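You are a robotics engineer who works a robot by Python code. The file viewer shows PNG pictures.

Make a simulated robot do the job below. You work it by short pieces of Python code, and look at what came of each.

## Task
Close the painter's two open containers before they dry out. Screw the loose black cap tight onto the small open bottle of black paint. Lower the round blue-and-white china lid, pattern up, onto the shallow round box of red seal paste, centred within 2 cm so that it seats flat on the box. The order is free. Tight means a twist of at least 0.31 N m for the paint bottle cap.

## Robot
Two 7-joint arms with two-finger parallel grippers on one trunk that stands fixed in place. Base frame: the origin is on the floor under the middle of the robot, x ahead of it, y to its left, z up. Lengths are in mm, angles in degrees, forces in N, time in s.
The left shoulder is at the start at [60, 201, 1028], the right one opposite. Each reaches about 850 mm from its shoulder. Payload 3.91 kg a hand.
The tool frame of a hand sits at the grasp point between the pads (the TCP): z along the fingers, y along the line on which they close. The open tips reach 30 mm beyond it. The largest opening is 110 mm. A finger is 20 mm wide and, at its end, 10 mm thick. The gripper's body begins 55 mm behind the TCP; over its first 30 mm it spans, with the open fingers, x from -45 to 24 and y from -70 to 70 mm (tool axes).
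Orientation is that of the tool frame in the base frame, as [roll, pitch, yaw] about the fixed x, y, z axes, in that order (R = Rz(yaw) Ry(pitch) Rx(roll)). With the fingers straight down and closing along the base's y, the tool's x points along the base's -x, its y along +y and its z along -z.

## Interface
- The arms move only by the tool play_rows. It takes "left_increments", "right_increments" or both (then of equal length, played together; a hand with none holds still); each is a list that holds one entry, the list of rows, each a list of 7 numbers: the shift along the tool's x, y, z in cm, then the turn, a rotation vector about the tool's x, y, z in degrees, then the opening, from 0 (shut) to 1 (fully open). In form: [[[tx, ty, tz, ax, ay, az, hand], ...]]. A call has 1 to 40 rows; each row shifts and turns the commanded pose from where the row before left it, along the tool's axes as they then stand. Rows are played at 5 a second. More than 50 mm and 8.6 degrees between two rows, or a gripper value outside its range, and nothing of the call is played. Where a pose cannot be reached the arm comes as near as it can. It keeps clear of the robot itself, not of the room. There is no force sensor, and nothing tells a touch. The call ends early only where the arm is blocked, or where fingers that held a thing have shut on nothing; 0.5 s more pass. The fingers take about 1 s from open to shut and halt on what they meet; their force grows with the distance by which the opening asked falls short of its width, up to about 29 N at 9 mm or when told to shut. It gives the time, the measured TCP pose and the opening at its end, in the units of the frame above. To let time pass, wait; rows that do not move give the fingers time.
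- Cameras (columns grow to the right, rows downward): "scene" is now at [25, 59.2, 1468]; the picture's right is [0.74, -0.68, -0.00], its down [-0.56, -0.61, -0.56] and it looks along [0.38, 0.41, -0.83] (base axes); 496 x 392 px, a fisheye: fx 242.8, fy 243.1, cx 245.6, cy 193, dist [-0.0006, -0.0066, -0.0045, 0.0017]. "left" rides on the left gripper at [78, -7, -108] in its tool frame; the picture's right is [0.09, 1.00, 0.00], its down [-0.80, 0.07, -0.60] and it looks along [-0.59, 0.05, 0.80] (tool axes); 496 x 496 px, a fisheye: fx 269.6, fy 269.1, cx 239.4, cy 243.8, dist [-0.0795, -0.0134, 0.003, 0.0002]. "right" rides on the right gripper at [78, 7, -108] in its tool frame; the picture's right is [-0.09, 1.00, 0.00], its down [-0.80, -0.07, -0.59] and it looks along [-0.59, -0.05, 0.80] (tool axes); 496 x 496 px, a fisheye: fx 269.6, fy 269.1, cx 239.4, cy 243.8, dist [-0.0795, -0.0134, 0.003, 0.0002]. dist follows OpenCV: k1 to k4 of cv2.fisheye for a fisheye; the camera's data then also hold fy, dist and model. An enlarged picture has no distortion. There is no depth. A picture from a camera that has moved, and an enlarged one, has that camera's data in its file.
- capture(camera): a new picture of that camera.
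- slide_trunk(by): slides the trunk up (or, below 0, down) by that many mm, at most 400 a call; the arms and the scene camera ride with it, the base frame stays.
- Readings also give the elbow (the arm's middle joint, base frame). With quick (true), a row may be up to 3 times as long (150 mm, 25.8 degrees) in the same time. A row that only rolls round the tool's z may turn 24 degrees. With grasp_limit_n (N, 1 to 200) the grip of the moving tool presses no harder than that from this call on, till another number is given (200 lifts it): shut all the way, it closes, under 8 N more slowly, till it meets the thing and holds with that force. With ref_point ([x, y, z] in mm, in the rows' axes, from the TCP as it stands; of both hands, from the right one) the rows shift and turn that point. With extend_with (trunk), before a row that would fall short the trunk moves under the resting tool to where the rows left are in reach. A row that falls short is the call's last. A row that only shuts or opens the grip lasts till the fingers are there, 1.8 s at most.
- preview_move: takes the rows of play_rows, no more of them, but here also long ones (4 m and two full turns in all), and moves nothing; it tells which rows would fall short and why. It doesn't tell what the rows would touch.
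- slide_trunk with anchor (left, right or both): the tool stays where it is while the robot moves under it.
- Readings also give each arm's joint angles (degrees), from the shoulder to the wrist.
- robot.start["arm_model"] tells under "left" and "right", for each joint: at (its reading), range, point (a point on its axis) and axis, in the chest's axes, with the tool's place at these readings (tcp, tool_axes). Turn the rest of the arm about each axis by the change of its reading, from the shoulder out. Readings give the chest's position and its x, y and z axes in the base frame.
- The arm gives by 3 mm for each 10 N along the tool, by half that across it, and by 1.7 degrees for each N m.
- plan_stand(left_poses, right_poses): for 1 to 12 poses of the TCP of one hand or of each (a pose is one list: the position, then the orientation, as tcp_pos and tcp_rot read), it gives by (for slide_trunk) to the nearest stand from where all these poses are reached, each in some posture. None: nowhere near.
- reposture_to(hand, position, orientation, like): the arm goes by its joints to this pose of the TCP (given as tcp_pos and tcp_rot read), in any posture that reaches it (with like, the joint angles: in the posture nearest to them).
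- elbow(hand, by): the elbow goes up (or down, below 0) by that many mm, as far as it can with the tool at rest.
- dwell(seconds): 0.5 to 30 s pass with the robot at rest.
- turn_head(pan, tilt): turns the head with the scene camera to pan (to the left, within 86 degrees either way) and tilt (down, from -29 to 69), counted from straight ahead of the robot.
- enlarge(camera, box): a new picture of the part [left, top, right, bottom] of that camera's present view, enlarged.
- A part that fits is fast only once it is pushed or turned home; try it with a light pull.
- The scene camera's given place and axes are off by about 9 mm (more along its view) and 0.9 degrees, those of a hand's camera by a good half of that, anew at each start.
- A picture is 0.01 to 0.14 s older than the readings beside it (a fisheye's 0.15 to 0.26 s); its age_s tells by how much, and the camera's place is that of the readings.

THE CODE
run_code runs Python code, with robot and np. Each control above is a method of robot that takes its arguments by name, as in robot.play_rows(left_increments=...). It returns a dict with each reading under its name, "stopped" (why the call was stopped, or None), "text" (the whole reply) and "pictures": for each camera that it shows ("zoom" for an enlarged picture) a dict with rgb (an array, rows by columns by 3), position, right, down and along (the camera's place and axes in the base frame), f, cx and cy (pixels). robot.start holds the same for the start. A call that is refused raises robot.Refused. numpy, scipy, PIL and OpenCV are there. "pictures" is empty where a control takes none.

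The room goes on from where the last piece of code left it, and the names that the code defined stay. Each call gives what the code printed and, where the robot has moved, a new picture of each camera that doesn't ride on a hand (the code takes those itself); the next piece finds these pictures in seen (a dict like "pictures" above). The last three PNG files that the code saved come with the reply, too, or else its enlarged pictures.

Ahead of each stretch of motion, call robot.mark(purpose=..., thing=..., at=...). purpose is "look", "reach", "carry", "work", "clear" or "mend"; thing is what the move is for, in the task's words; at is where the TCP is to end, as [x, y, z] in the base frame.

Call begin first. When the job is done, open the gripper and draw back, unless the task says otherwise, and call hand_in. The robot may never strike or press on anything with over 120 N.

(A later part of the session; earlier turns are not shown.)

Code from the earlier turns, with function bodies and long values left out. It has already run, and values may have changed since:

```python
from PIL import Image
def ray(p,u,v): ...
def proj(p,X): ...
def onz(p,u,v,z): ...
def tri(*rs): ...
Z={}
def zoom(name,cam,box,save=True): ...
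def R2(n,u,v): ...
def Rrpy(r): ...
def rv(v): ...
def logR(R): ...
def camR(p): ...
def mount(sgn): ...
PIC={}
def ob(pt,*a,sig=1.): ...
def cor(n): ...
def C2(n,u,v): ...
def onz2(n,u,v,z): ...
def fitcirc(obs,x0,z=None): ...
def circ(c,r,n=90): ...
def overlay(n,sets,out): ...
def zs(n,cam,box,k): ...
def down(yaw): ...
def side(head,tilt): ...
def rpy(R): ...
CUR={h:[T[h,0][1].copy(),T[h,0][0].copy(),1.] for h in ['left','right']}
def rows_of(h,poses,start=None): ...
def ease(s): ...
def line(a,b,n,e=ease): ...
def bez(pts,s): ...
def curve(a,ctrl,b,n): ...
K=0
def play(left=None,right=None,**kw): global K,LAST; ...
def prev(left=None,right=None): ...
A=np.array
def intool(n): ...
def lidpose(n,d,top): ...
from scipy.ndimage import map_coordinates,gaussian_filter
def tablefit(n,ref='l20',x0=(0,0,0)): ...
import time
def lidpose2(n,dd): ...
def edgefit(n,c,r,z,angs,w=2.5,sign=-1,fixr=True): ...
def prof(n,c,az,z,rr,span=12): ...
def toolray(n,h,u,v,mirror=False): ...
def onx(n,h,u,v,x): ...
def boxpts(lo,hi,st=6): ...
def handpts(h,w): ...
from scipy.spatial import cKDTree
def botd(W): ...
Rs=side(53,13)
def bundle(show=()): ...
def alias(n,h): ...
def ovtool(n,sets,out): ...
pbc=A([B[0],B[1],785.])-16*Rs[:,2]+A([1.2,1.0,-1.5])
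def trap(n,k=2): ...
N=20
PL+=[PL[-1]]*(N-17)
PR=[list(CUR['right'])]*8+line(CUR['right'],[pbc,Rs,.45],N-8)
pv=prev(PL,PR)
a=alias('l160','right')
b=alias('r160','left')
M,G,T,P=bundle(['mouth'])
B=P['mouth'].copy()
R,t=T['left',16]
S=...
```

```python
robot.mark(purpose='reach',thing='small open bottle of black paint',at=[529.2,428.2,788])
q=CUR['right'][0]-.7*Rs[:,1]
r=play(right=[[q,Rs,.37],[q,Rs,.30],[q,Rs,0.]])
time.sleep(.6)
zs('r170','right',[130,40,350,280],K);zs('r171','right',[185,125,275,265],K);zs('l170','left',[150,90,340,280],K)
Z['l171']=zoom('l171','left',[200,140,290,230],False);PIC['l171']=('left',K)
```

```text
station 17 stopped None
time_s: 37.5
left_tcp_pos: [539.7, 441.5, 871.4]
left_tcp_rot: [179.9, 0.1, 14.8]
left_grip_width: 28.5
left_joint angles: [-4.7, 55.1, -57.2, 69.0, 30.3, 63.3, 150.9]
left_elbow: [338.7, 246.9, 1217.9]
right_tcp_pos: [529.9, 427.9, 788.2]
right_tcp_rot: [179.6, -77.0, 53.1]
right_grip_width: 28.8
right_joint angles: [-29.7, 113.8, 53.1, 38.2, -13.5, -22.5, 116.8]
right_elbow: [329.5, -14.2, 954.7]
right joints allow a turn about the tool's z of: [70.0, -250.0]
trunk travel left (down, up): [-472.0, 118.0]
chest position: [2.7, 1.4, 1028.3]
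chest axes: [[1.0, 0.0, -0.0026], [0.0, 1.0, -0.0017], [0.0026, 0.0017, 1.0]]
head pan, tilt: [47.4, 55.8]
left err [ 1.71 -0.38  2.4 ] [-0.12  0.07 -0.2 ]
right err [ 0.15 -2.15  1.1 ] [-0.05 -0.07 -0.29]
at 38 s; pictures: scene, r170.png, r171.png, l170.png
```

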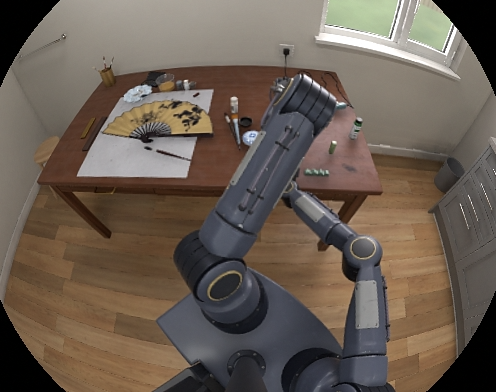

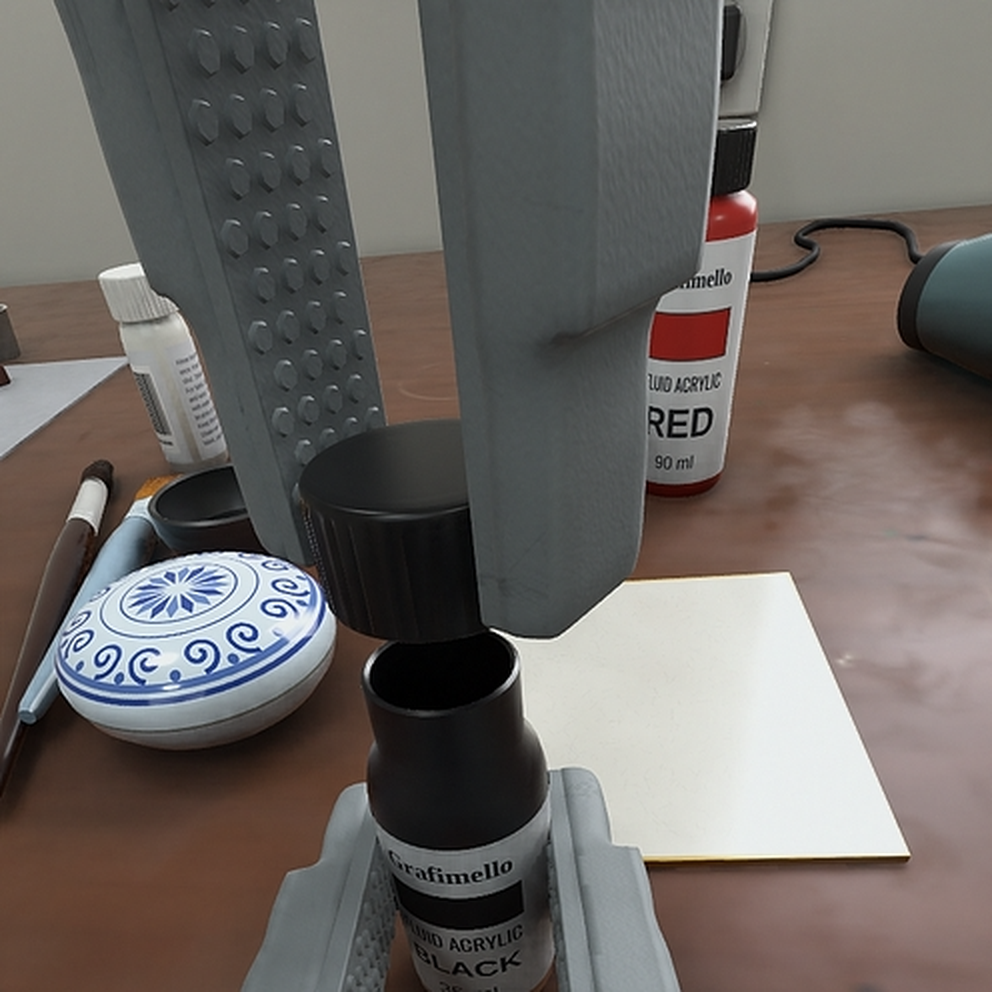

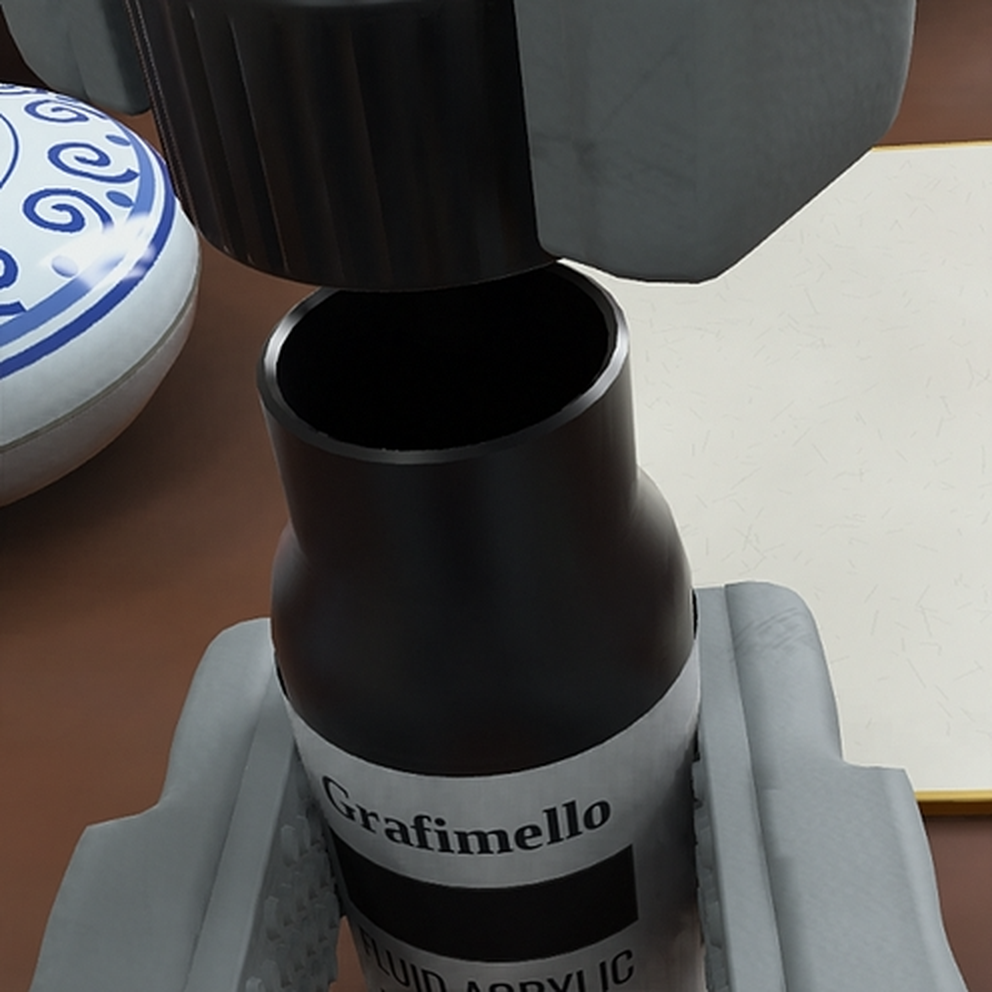

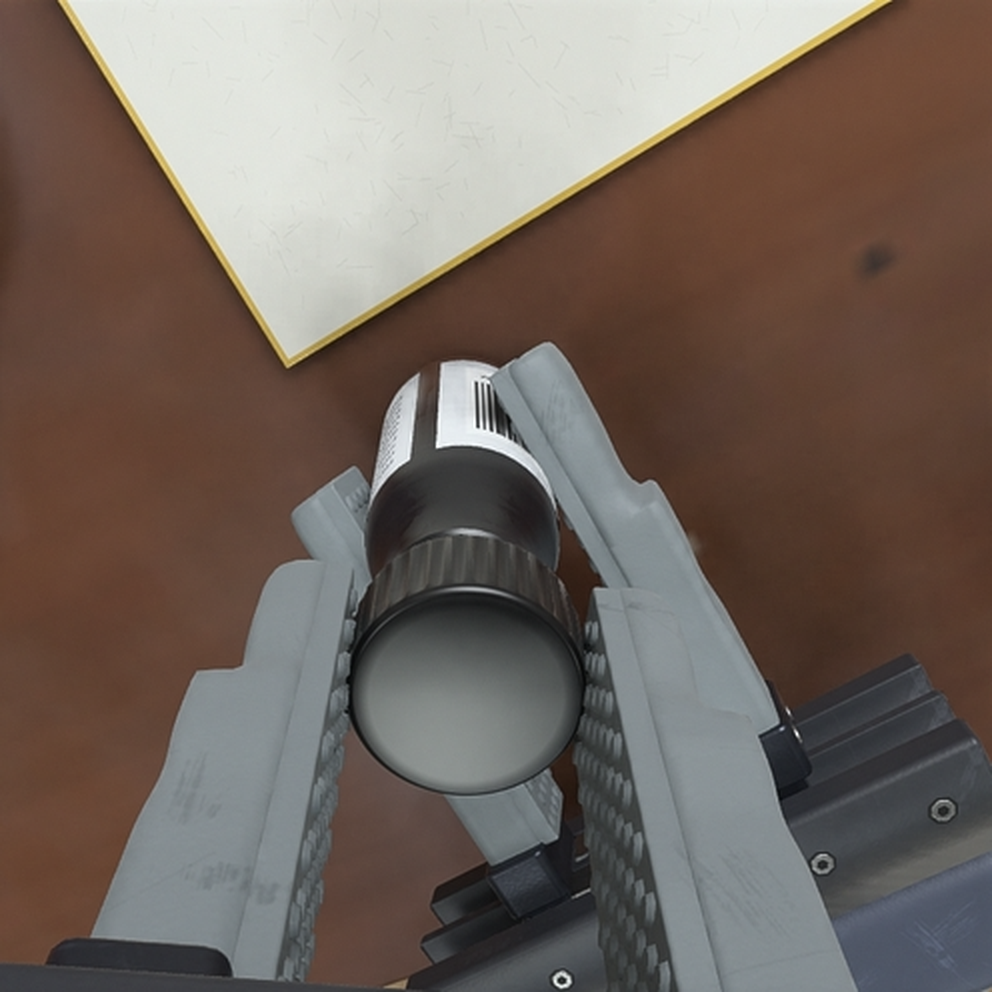

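```python
a=alias('l170','right');b=alias('r170','left')
ob('c1','l170',289,367);ob('bspot','l170',876,260);ob('T_so+',a,943,810);ob('T_si+',a,822,863);ob('T_si-',a,561,979)
ob('c2','r170',909,857);ob('c4','r170',790,572);ob('brush2','r170',28,718);ob('T_b+',b,481,624)
M,G,T,P=bundle()
mo=fitcirc({'r171':[(257,385),(630,335),(415,464),(300,441),(560,425),(300,303),(590,278)],'l170':[(462,528),(430,535),(495,534)]},[538,441,826,11.7],z=825.9);print(mo)
R,t=T['left',17];capb=R@A([-.5,0,32.3])+t;print('cap bottom',capb,'delta',mo[0][:2]-capb[:2])
```

```text
res ('T_a+', 'sf1') 1.46
cost 84.4 mounts [[ 0.92 -0.49  1.83 -0.71 -0.3   0.09]
 [-0.52  3.   10.59 -0.37  0.04 -0.34]
 [ 4.34 -5.34  4.81  0.1   0.02 -0.12]] g [  9.67  29.68  23.75  45.93  25.25 -64.62 750.15 751.88   0.99]
(array([537.81, 440.85, 826.  ,  11.7 ]), np.float64(0.21135489042763658))
cap bottom [539.15 440.71 838.89] delta [-1.34  0.13]
at 38 s; pictures: none, as the robot has not moved
```

```python
robot.mark(purpose='carry',thing='loose black cap',at=[538.2,441,848])
q=CUR['left'][0]+A([-1.1,.1,-11.])
r=play(left=line(CUR['left'],[q,down(375),0.],3))
time.sleep(.6)
zs('r180','right',[130,40,350,280],K);zs('r181','right',[185,125,275,265],K);zs('l180','left',[150,90,340,280],K)
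```

```text
station 18 stopped None
time_s: 38.5
left_tcp_pos: [536.9, 441.4, 860.0]
left_tcp_rot: [180.0, 0.1, 14.7]
left_grip_width: 28.5
left_joint angles: [-4.2, 55.7, -56.7, 70.0, 30.7, 61.7, 150.3]
left_elbow: [338.5, 248.1, 1214.0]
right_tcp_pos: [530.0, 427.9, 788.4]
right_tcp_rot: [179.6, -77.0, 53.1]
right_grip_width: 28.8
right_joint angles: [-29.7, 113.8, 53.1, 38.2, -13.5, -22.5, 116.8]
right_elbow: [329.5, -14.2, 954.7]
left joints allow a turn about the tool's z of: [360.0, -30.0]
trunk travel left (down, up): [-472.0, 118.0]
chest position: [2.7, 1.4, 1028.3]
chest axes: [[1.0, 0.0, -0.0026], [0.0, 1.0, -0.0017], [0.0026, 0.0017, 1.0]]
head pan, tilt: [47.4, 55.8]
left err [ 0.01 -0.58  2.  ] [-0.03  0.1  -0.3 ]
right err [ 0.25 -2.15  1.3 ] [-0.05 -0.07 -0.29]
at 39 s; pictures: scene, r180.png, r181.png, l180.png
```

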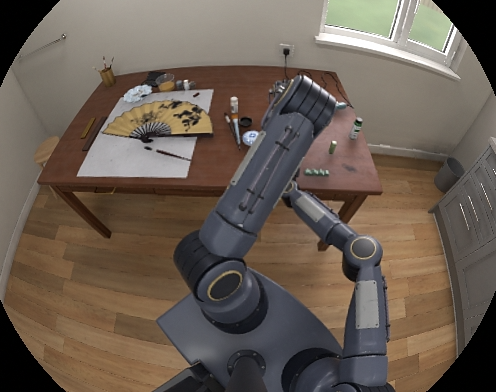

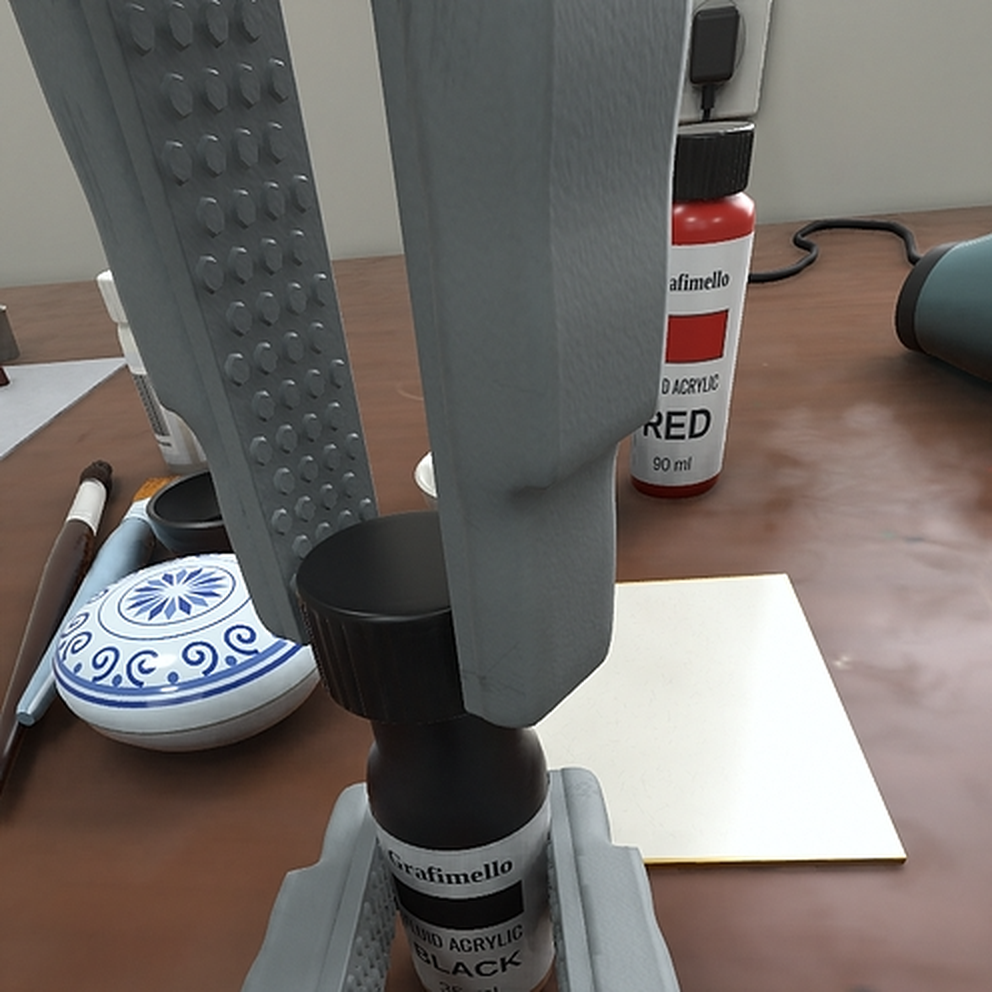

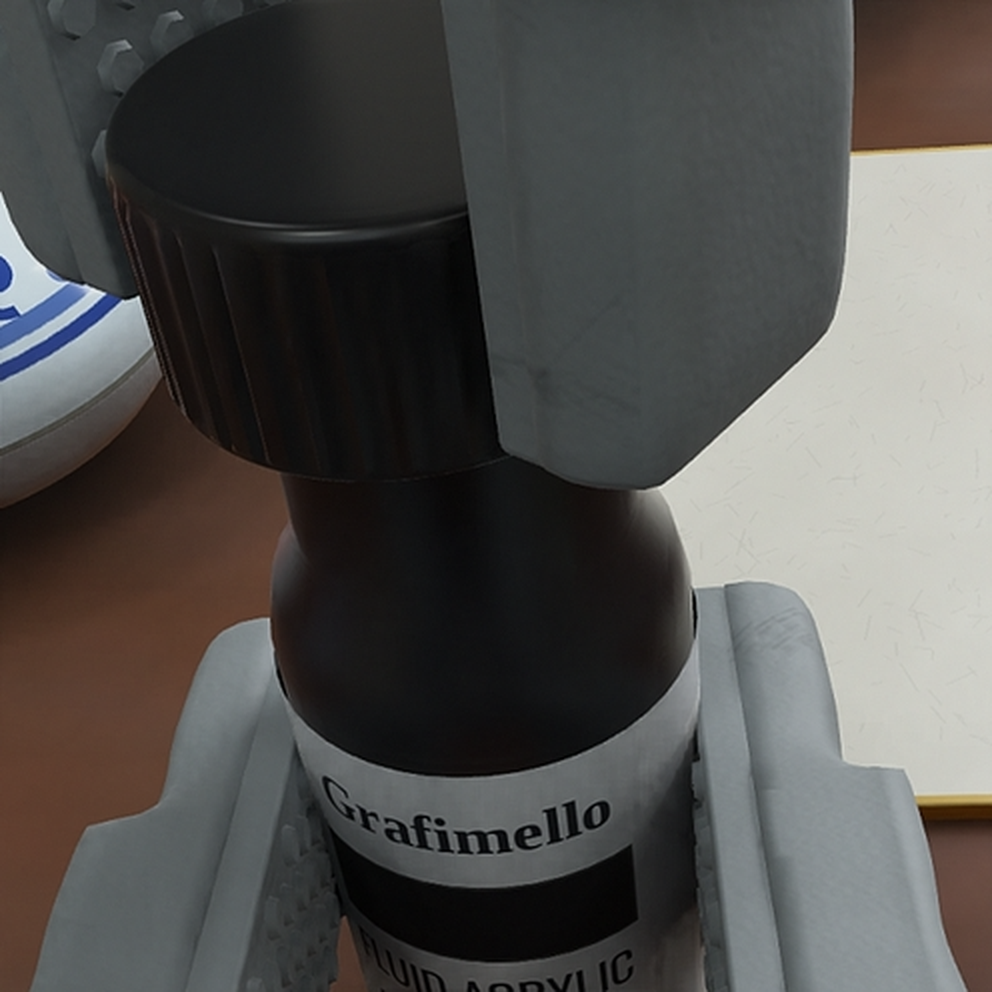

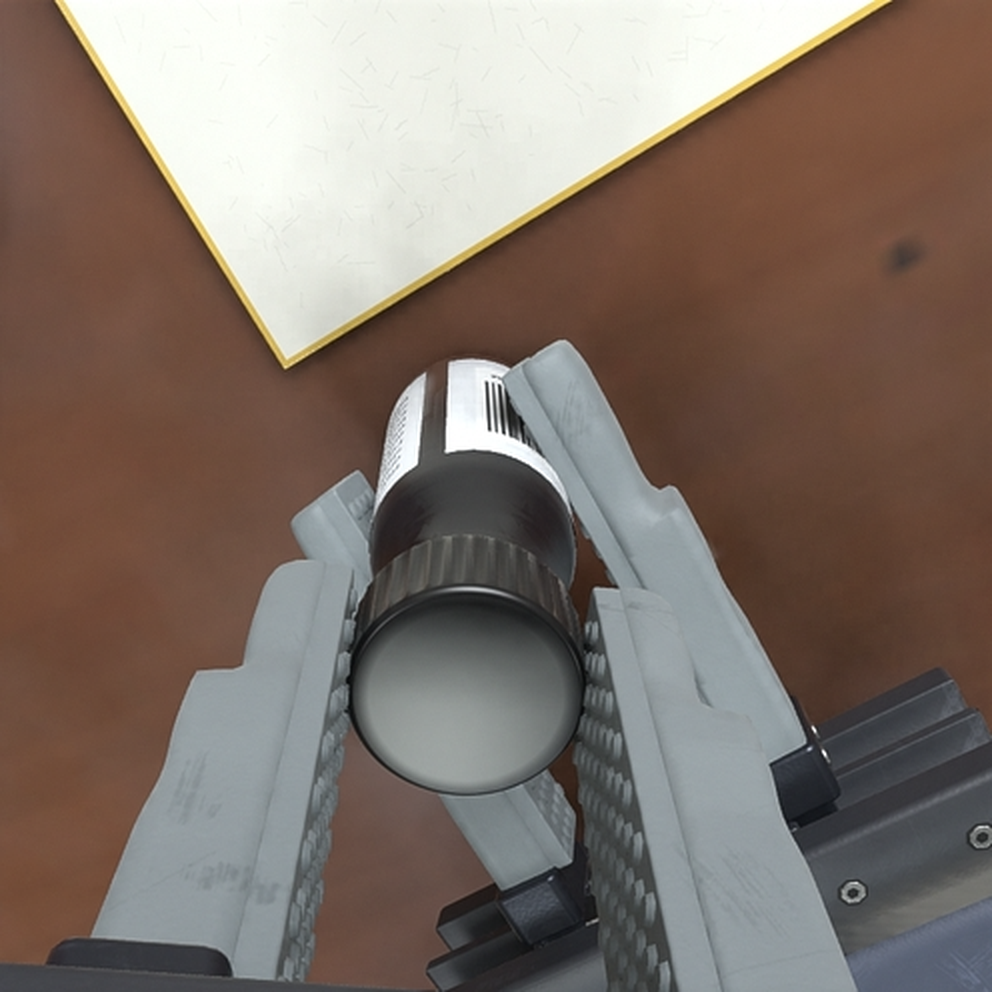

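```python
R,t=T['right',17];MOUTH_R=R.T@(A([*mo[0][:2],825.9])-t)
a=alias('l180','right');b=alias('r180','left')
ob('c1','l180',286,369);ob('bspot','l180',904,255);ob('T_so+',a,981,836);ob('T_si+',a,852,892)
ob('c2','r180',906,859);ob('c4','r180',787,574);ob('brush2','r180',25,719);ob('T_b+',b,464,709)
M,G,T,P=bundle()
def rel(k):
    R,t=T['left',k];capb=R@A([-.5,0,32.3])+t;R,t=T['right',k];m=R@MOUTH_R+t;print('cap bottom',capb,'mouth',m,'delta',m-capb)
rel(17);rel(18)
```

```text
res ('T_a+', 'sf1') 1.47
cost 89.4 mounts [[ 1.03 -0.55  1.93 -0.72 -0.31  0.1 ]
 [-0.55  3.02 10.71 -0.36  0.06 -0.33]
 [ 4.38 -5.3   4.96  0.12  0.01 -0.12]] g [  9.67  29.66  23.66  45.91  25.23 -64.52 749.96 751.76   0.94]
cap bottom [539.21 440.73 838.76] mouth [537.84 440.81 825.86] delta [ -1.37   0.08 -12.9 ]
cap bottom [536.56 440.96 828.1 ] mouth [538.46 440.51 825.98] delta [ 1.9  -0.45 -2.12]
at 39 s; pictures: none, as the robot has not moved
```

```python
robot.mark(purpose='carry',thing='loose black cap',at=[538.8,440.7,850])
q=CUR['left'][0].copy();D=down(375)
r=play(left=[[q+A(d),D,0.] for d in ([.6,-.3,-.5],[.75,-.35,-2.5],[.9,-.35,-6],[1.0,-.35,-9])])
time.sleep(.6)
zs('r190','right',[130,40,350,280],K);zs('r191','right',[185,125,275,265],K);zs('l190','left',[150,90,340,280],K)
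```

```text
station 19 stopped None
time_s: 40.0
left_tcp_pos: [540.2, 442.2, 851.0]
left_tcp_rot: [179.9, 0.0, 14.9]
left_grip_width: 28.5
left_joint angles: [-3.5, 56.6, -56.2, 69.6, 31.2, 61.0, 150.3]
left_elbow: [342.5, 247.1, 1209.0]
right_tcp_pos: [530.4, 428.2, 788.1]
right_tcp_rot: [179.6, -77.0, 53.1]
right_grip_width: 28.8
right_joint angles: [-29.8, 113.9, 53.2, 37.9, -13.6, -22.3, 116.9]
right_elbow: [327.6, -12.4, 950.5]
left joints allow a turn about the tool's z of: [360.0, -30.0]
trunk travel left (down, up): [-472.0, 118.0]
chest position: [2.8, 1.4, 1028.3]
chest axes: [[1.0, 0.0, -0.0026], [0.0, 1.0, -0.0017], [0.0026, 0.0017, 1.0]]
head pan, tilt: [47.4, 55.8]
left err [2.31 0.57 2.  ] [-0.1  -0.03 -0.1 ]
right err [ 0.65 -1.85  1.  ] [-0.05 -0.07 -0.29]
at 40 s; pictures: scene, r190.png, r191.png, l190.png
```

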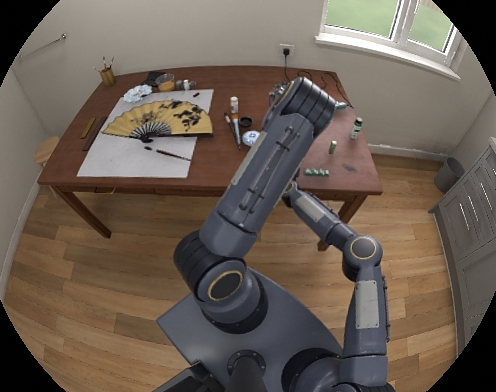

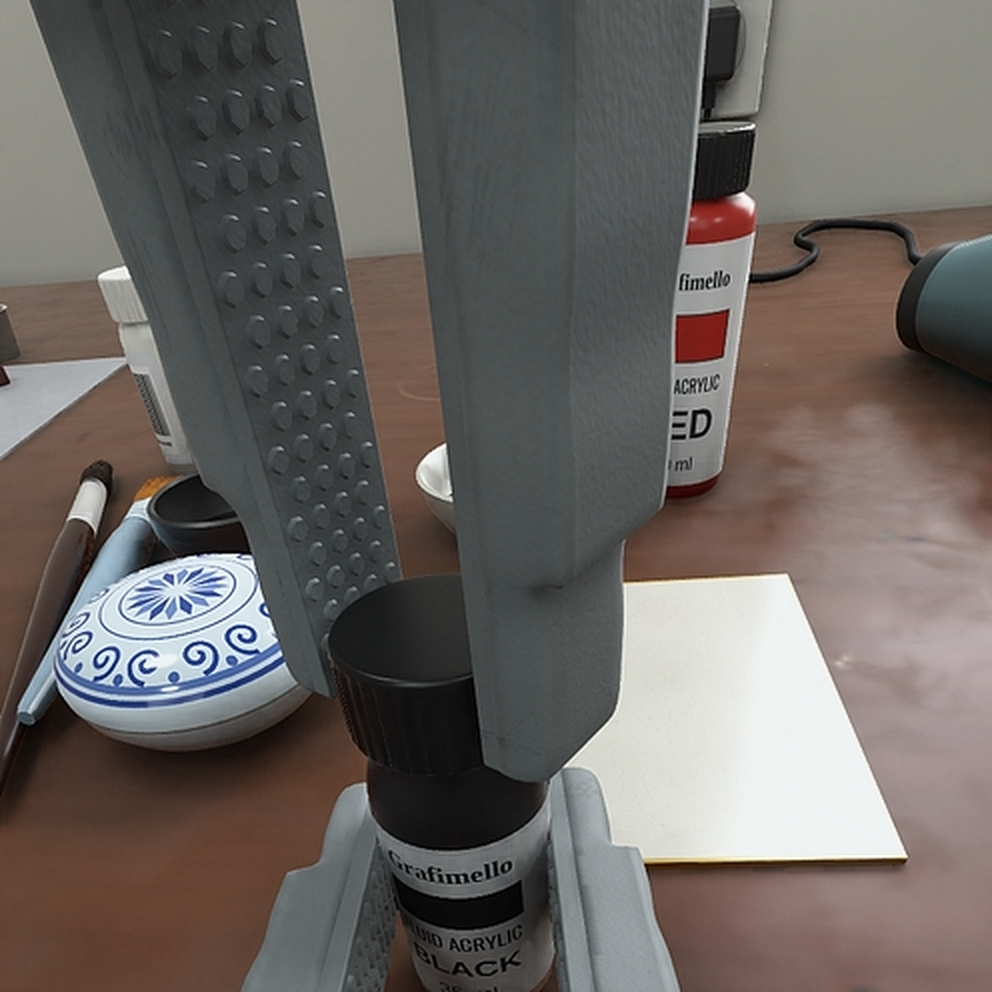

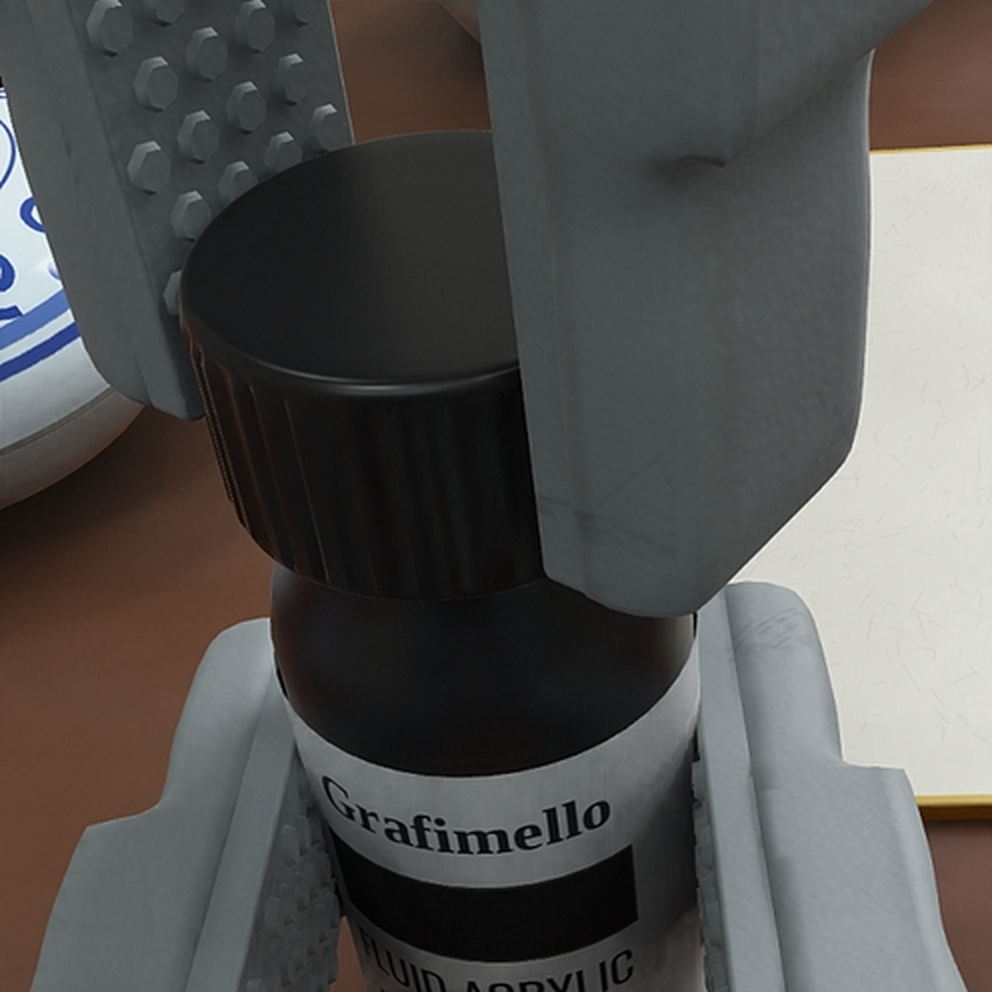

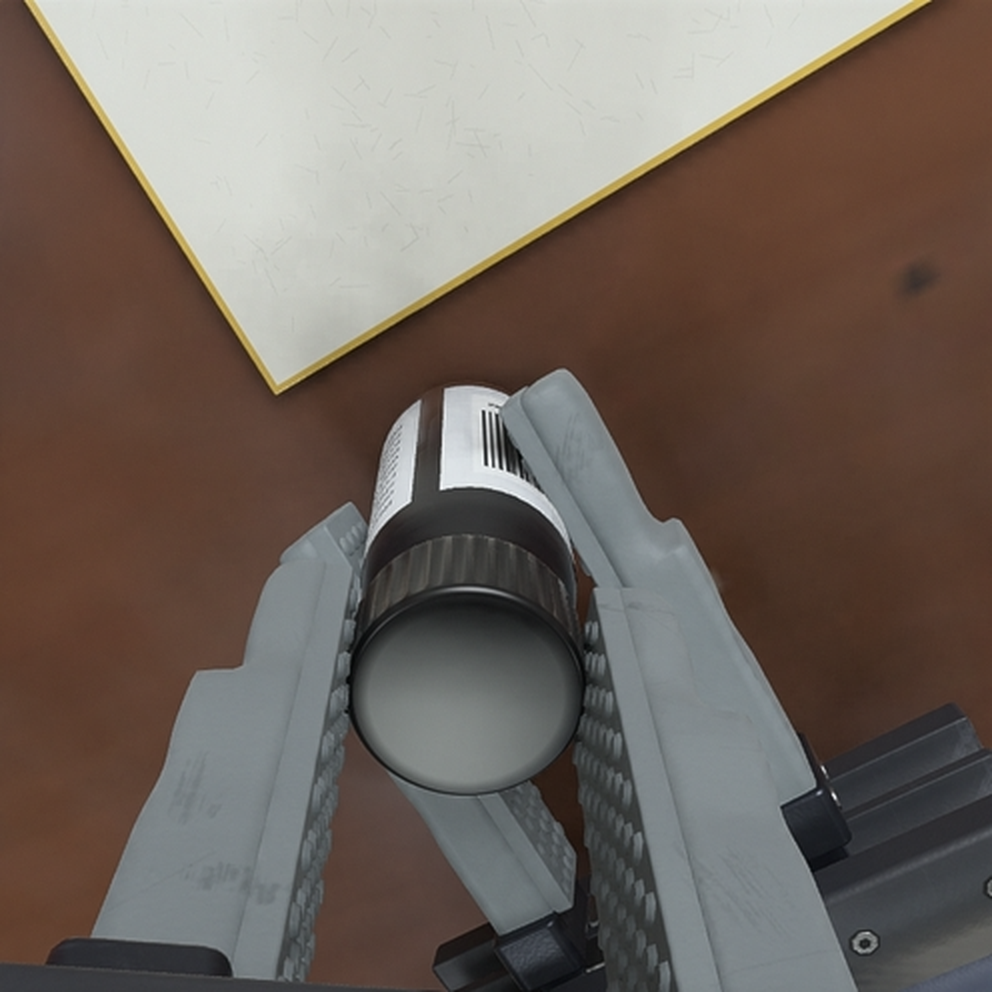

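```python
robot.mark(purpose='carry',thing='loose black cap',at=[539,441,847])
q=CUR['left'][0].copy()
r=play(left=[[q+A(d),D,0.] for d in ([0,0,-2.5],[0,0,-5])])
time.sleep(.6)
zs('r200','right',[130,40,350,280],K);zs('r201','right',[185,125,275,265],K);zs('l200','left',[150,90,340,280],K)
```

```text
station 20 stopped None
time_s: 40.5
left_tcp_pos: [539.6, 441.5, 849.1]
left_tcp_rot: [179.9, -0.1, 14.8]
left_grip_width: 28.5
left_joint angles: [-3.5, 56.7, -56.1, 69.9, 31.3, 60.4, 150.2]
left_elbow: [342.5, 247.1, 1209.0]
right_tcp_pos: [529.9, 428.3, 787.8]
right_tcp_rot: [179.9, -77.0, 53.0]
right_grip_width: 28.8
right_joint angles: [-29.8, 114.0, 53.2, 37.8, -13.6, -22.3, 117.0]
right_elbow: [327.6, -12.4, 950.5]
left joints allow a turn about the tool's z of: [360.0, -30.0]
trunk travel left (down, up): [-472.0, 118.0]
chest position: [2.4, 1.3, 1028.4]
chest axes: [[1.0, 0.0, -0.0023], [0.0, 1.0, -0.0015], [0.0023, 0.0015, 1.0]]
head pan, tilt: [47.4, 55.8]
left err [ 1.71 -0.13  5.1 ] [-0.07 -0.12 -0.2 ]
right err [ 0.15 -1.75  0.7 ] [-0.01 -0.02 -0.1 ]
at 41 s; pictures: scene, r200.png, r201.png, l200.png
```

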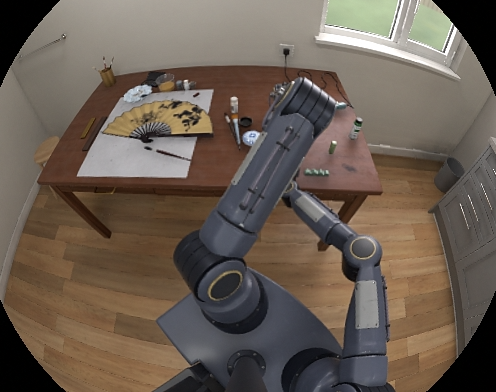

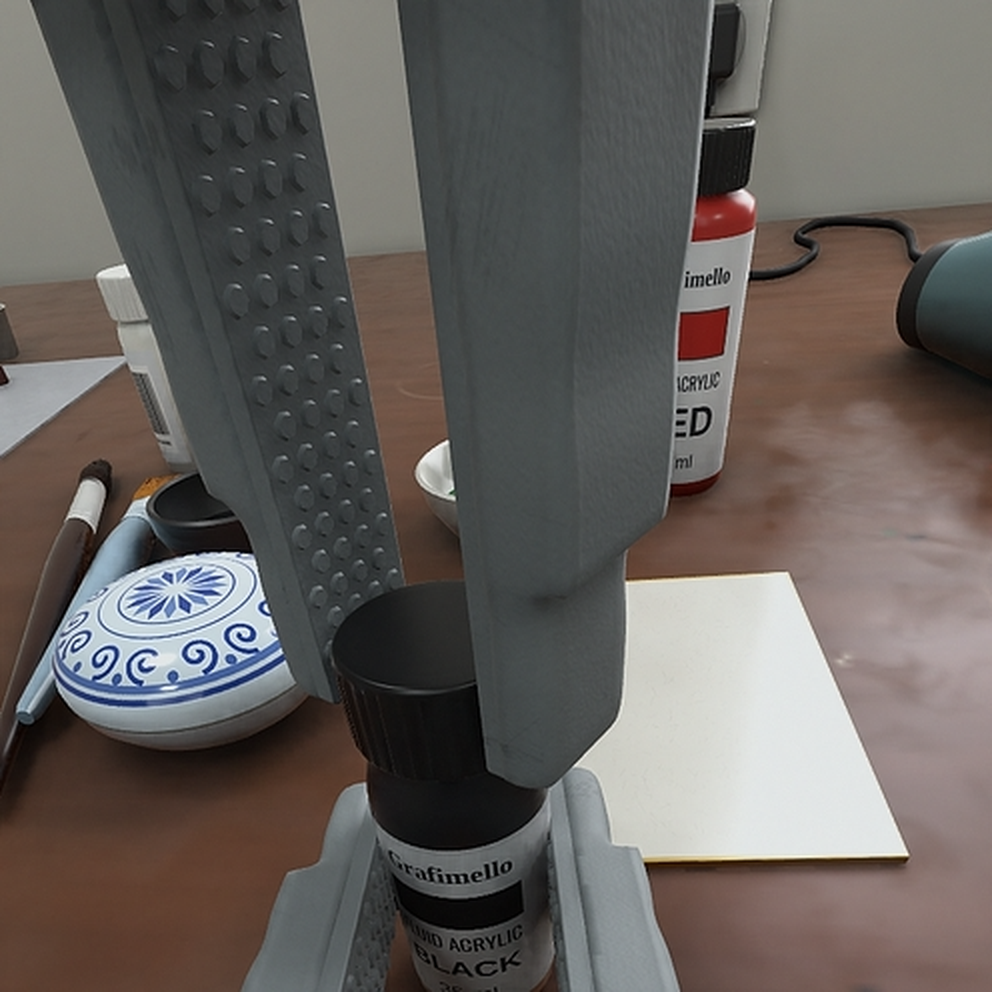

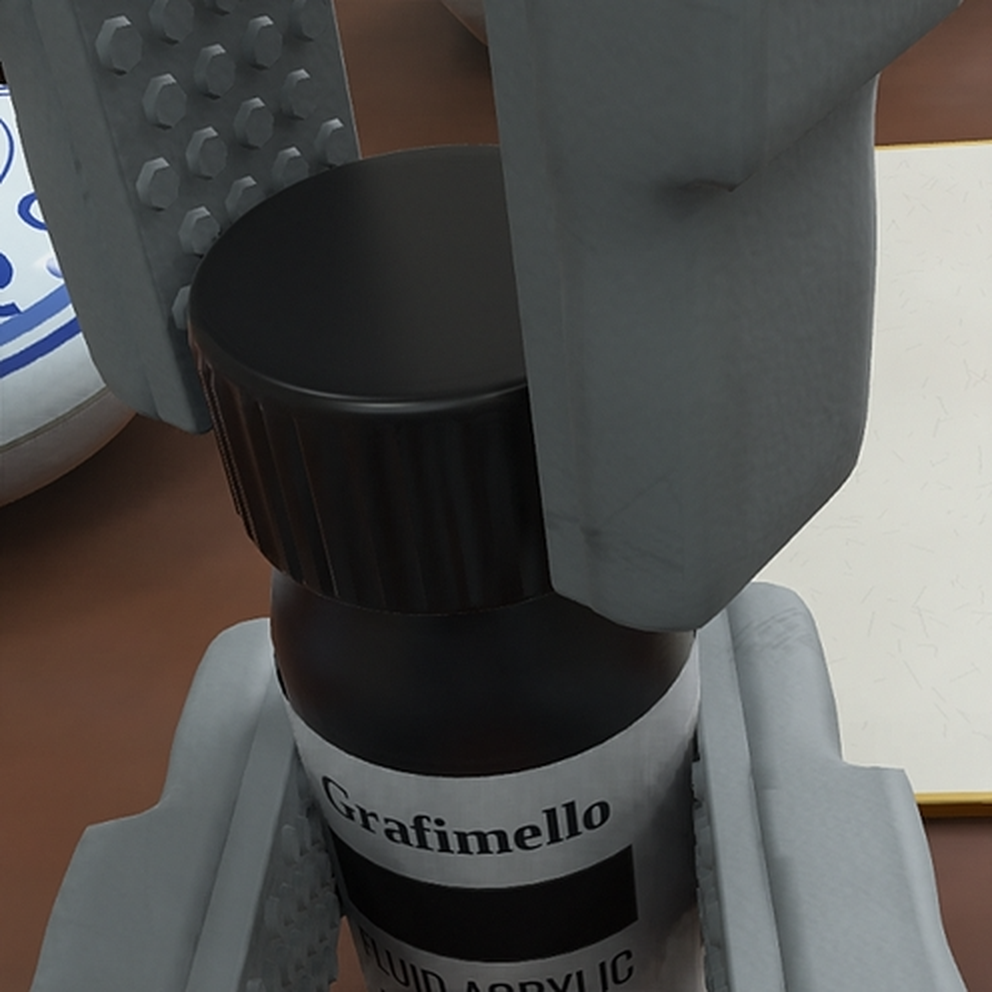

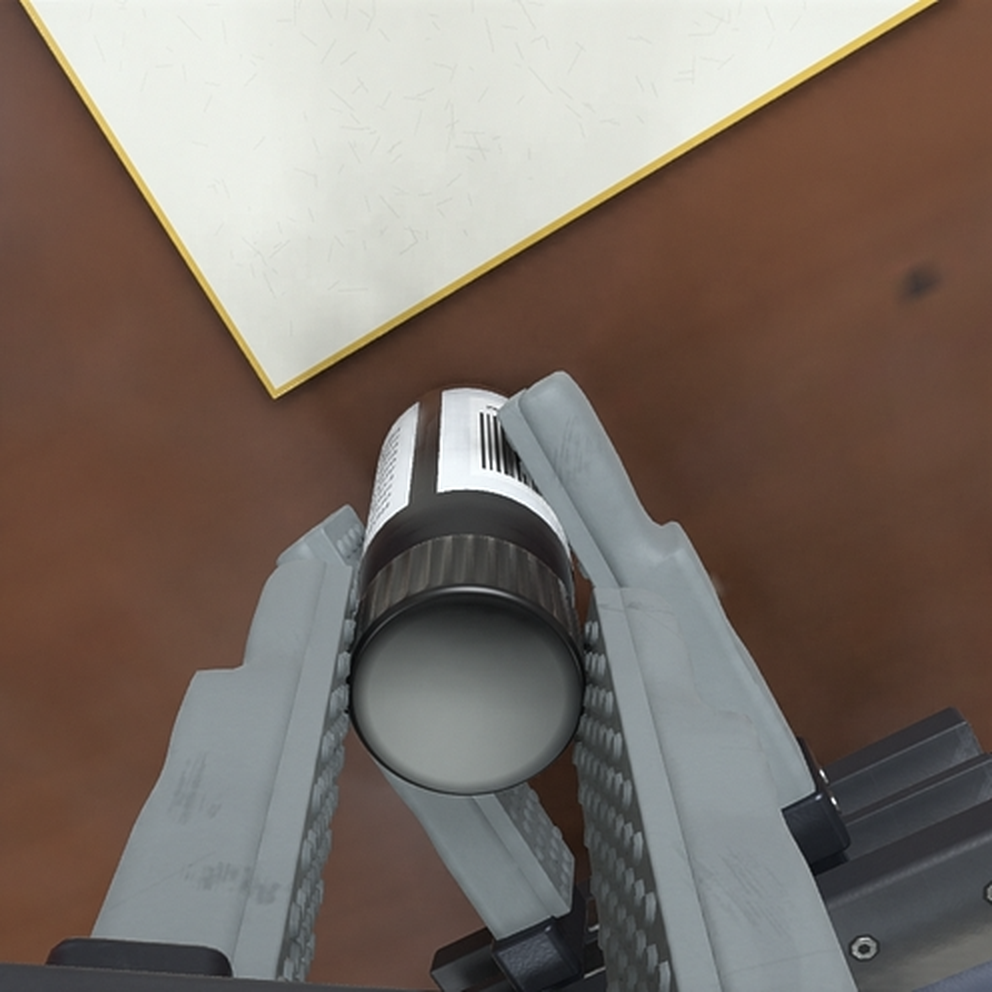

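```python
YAW=375
def turn(steps,dz=0):
    global YAW
    q=CUR['left'][0].copy();L=[]
    for i,s in enumerate(np.cumsum(steps)): L.append([q+A([0,0,dz*(i+1)/len(steps)]),down(YAW-s),CUR['left'][2]])
    pv=prev(L);assert 'every row' in pv['text']
    r=play(left=L);YAW-=sum(steps);time.sleep(.6);return r
def pics():
    zs('r%d0'%K,'right',[130,40,350,280],K);zs('r%d1'%K,'right',[185,125,275,265],K);zs('l%d0'%K,'left',[150,90,340,280],K)
def capz():
    n='l%d1'%K;zoom(n,'left',[200,150,290,240],False);PIC[n]=('left',K)
capz()
robot.mark(purpose='work',thing='loose black cap',at=[539.5,441.5,847])
r=turn([12]+[20]*10+[13])
capz();pics()
```

```text
every row is in reach
station 21 stopped None
time_s: 43.3
left_tcp_pos: [538.0, 442.1, 847.2]
left_tcp_rot: [180.0, -0.2, 150.1]
left_grip_width: 28.5
left_joint angles: [20.7, 45.5, -6.4, 69.8, -16.4, 57.4, -46.9]
left_elbow: [282.5, 363.3, 1222.7]
right_tcp_pos: [530.4, 428.2, 787.8]
right_tcp_rot: [179.9, -77.0, 53.0]
right_grip_width: 28.8
right_joint angles: [-29.8, 113.9, 53.1, 37.8, -13.3, -22.3, 116.8]
right_elbow: [327.6, -12.4, 950.5]
left joints allow a turn about the tool's z of: [140.0, -250.0]
trunk travel left (down, up): [-472.0, 118.0]
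chest position: [2.5, 1.5, 1028.3]
chest axes: [[1.0, -0.0001, -0.0023], [0.0001, 1.0, -0.0018], [0.0023, 0.0018, 1.0]]
head pan, tilt: [47.4, 55.8]
left err [0.11 0.47 3.2 ] [0.1  0.17 0.1 ]
right err [ 0.65 -1.85  0.7 ] [-0.01 -0.02 -0.1 ]
at 43 s; pictures: scene, r210.png, r211.png, l210.png
```

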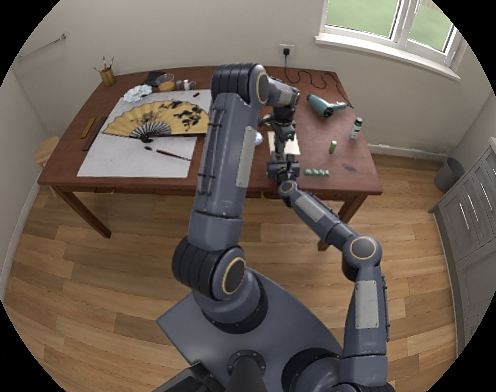

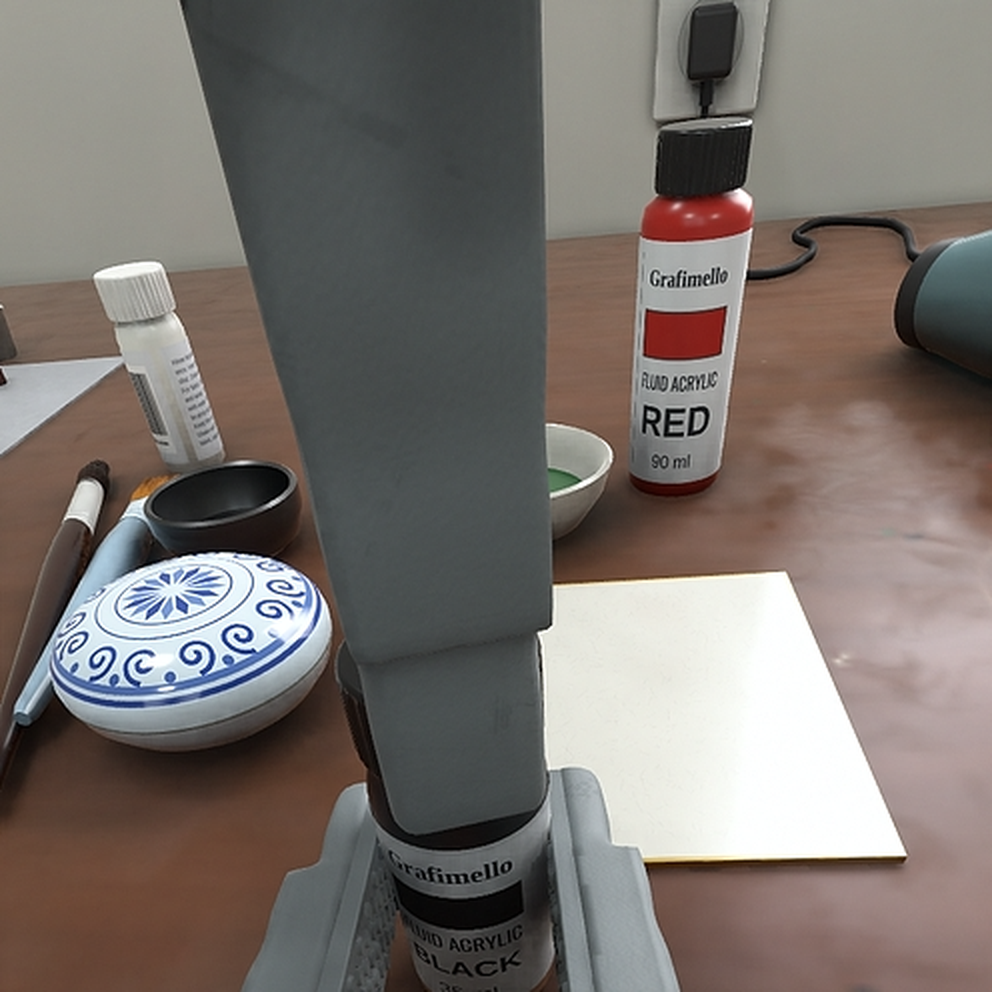

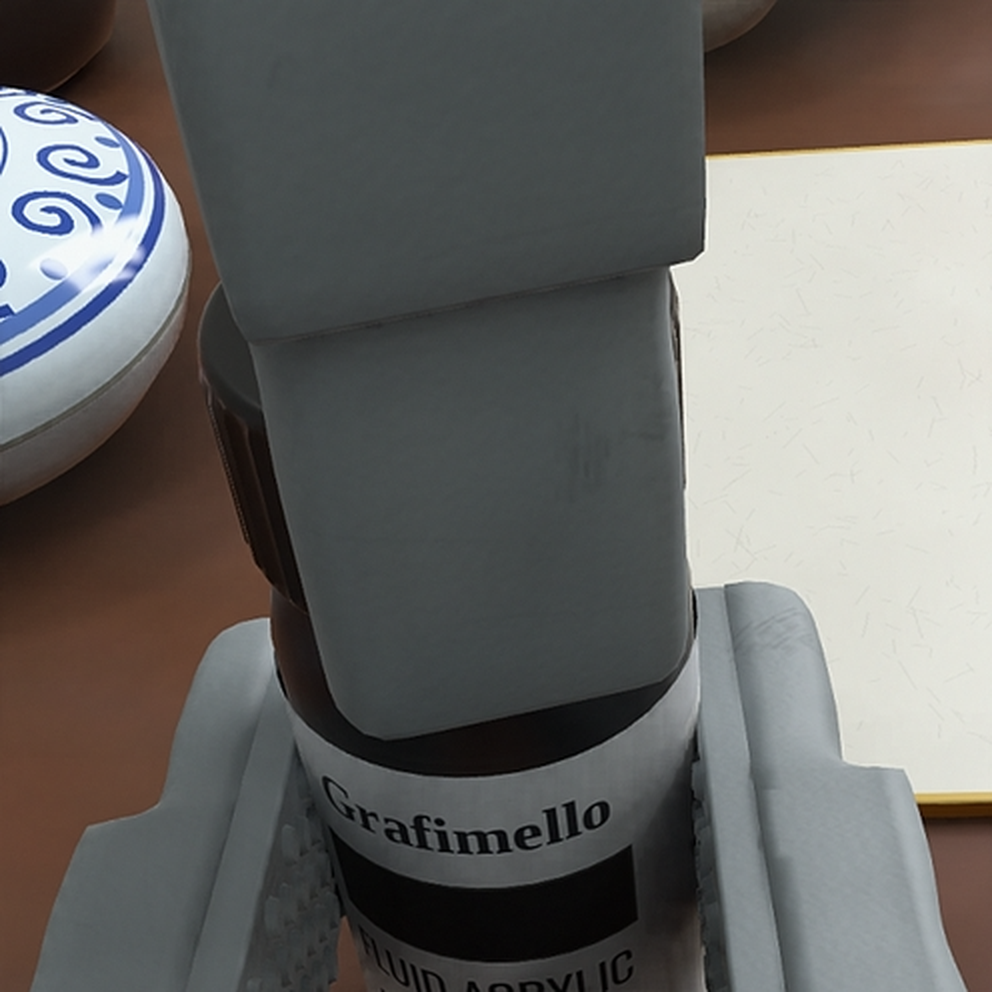

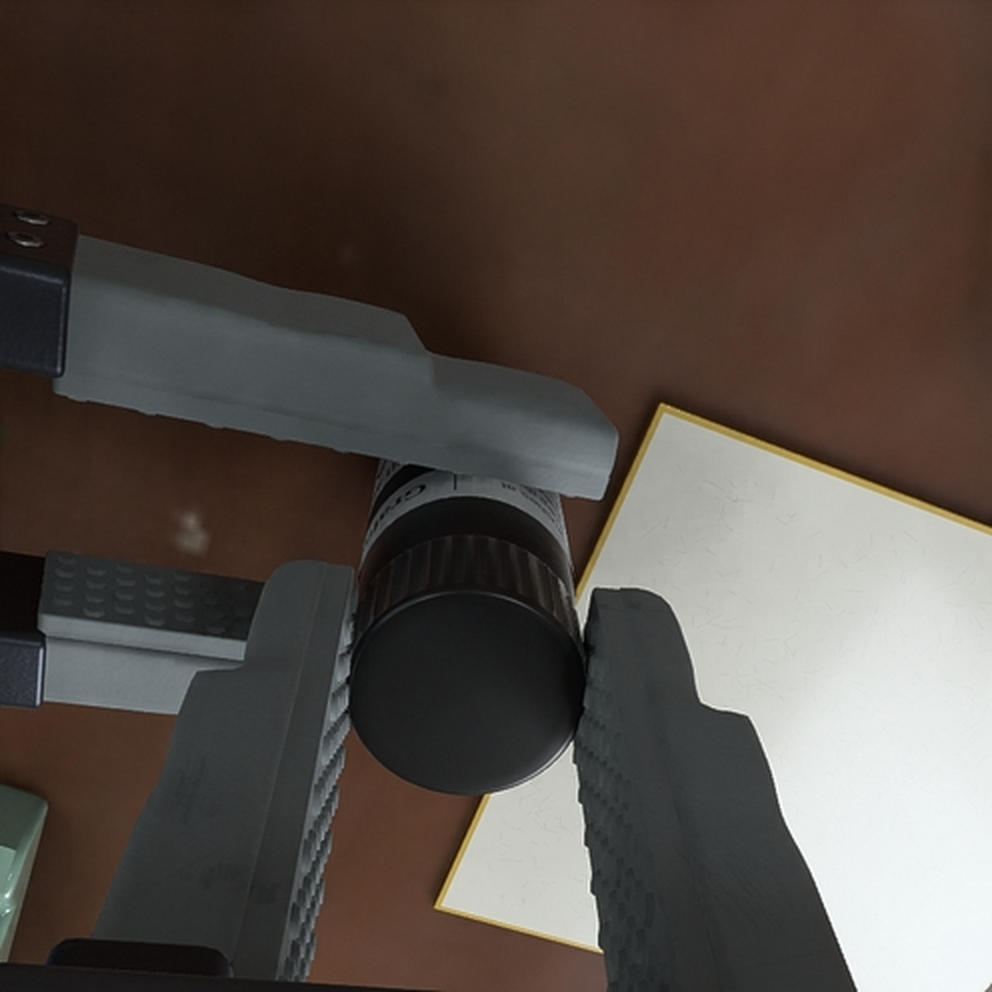

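```python
def strip(n):
    a=np.radians(np.arange(-60,60,.125));z=np.arange(33.5,16.5,-.125);aa,zz=np.meshgrid(a,z)
    uv=proj(intool(n),np.c_[(-.5+14.8*np.cos(aa)).ravel(),(14.8*np.sin(aa)).ravel(),zz.ravel()])
    g=map_coordinates(Z[n]['rgb'].astype(float).sum(2),[uv[:,1],uv[:,0]],order=3).reshape(aa.shape)
    c=g[30:100];return np.clip(128+50*(g-c.mean())/c.std(),0,255).astype(np.uint8)
def strips(ks): Image.fromarray(np.vstack([strip('l%d1'%k) for k in ks])).save('strips.png')
robot.mark(purpose='work',thing='loose black cap',at=[538.5,441.5,846.5])
r=turn([12,18,18,12])
capz();zs('r%d1'%K,'right',[185,125,275,265],K);zs('l%d0'%K,'left',[150,90,340,280],K);strips([20,21,22])
```

```text
every row is in reach
station 22 stopped None
time_s: 44.8
left_tcp_pos: [539.3, 441.4, 845.8]
left_tcp_rot: [179.9, 0.1, 90.0]
left_grip_width: 28.6
left_joint angles: [27.8, 45.5, 6.3, 69.8, -26.8, 59.1, -101.0]
left_elbow: [274.1, 387.5, 1215.2]
right_tcp_pos: [529.9, 428.7, 788.2]
right_tcp_rot: [179.7, -77.1, 52.2]
right_grip_width: 28.2
right_joint angles: [-30.2, 114.0, 53.0, 37.8, -12.4, -23.5, 116.4]
right_elbow: [328.7, -8.2, 951.9]
left joints allow a turn about the tool's z of: [80.0, -310.0]
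trunk travel left (down, up): [-472.0, 118.0]
chest position: [2.4, 1.6, 1028.3]
chest axes: [[1.0, 0.0, -0.0023], [0.0, 1.0, -0.0019], [0.0023, 0.0019, 1.0]]
head pan, tilt: [47.4, 55.8]
left err [ 1.41 -0.23  1.8 ] [-0.1 -0.1  0. ]
right err [ 0.15 -1.35  1.1 ] [ 0.04 -0.11 -1.09]
at 45 s; pictures: scene, r221.png, l220.png, strips.png
```

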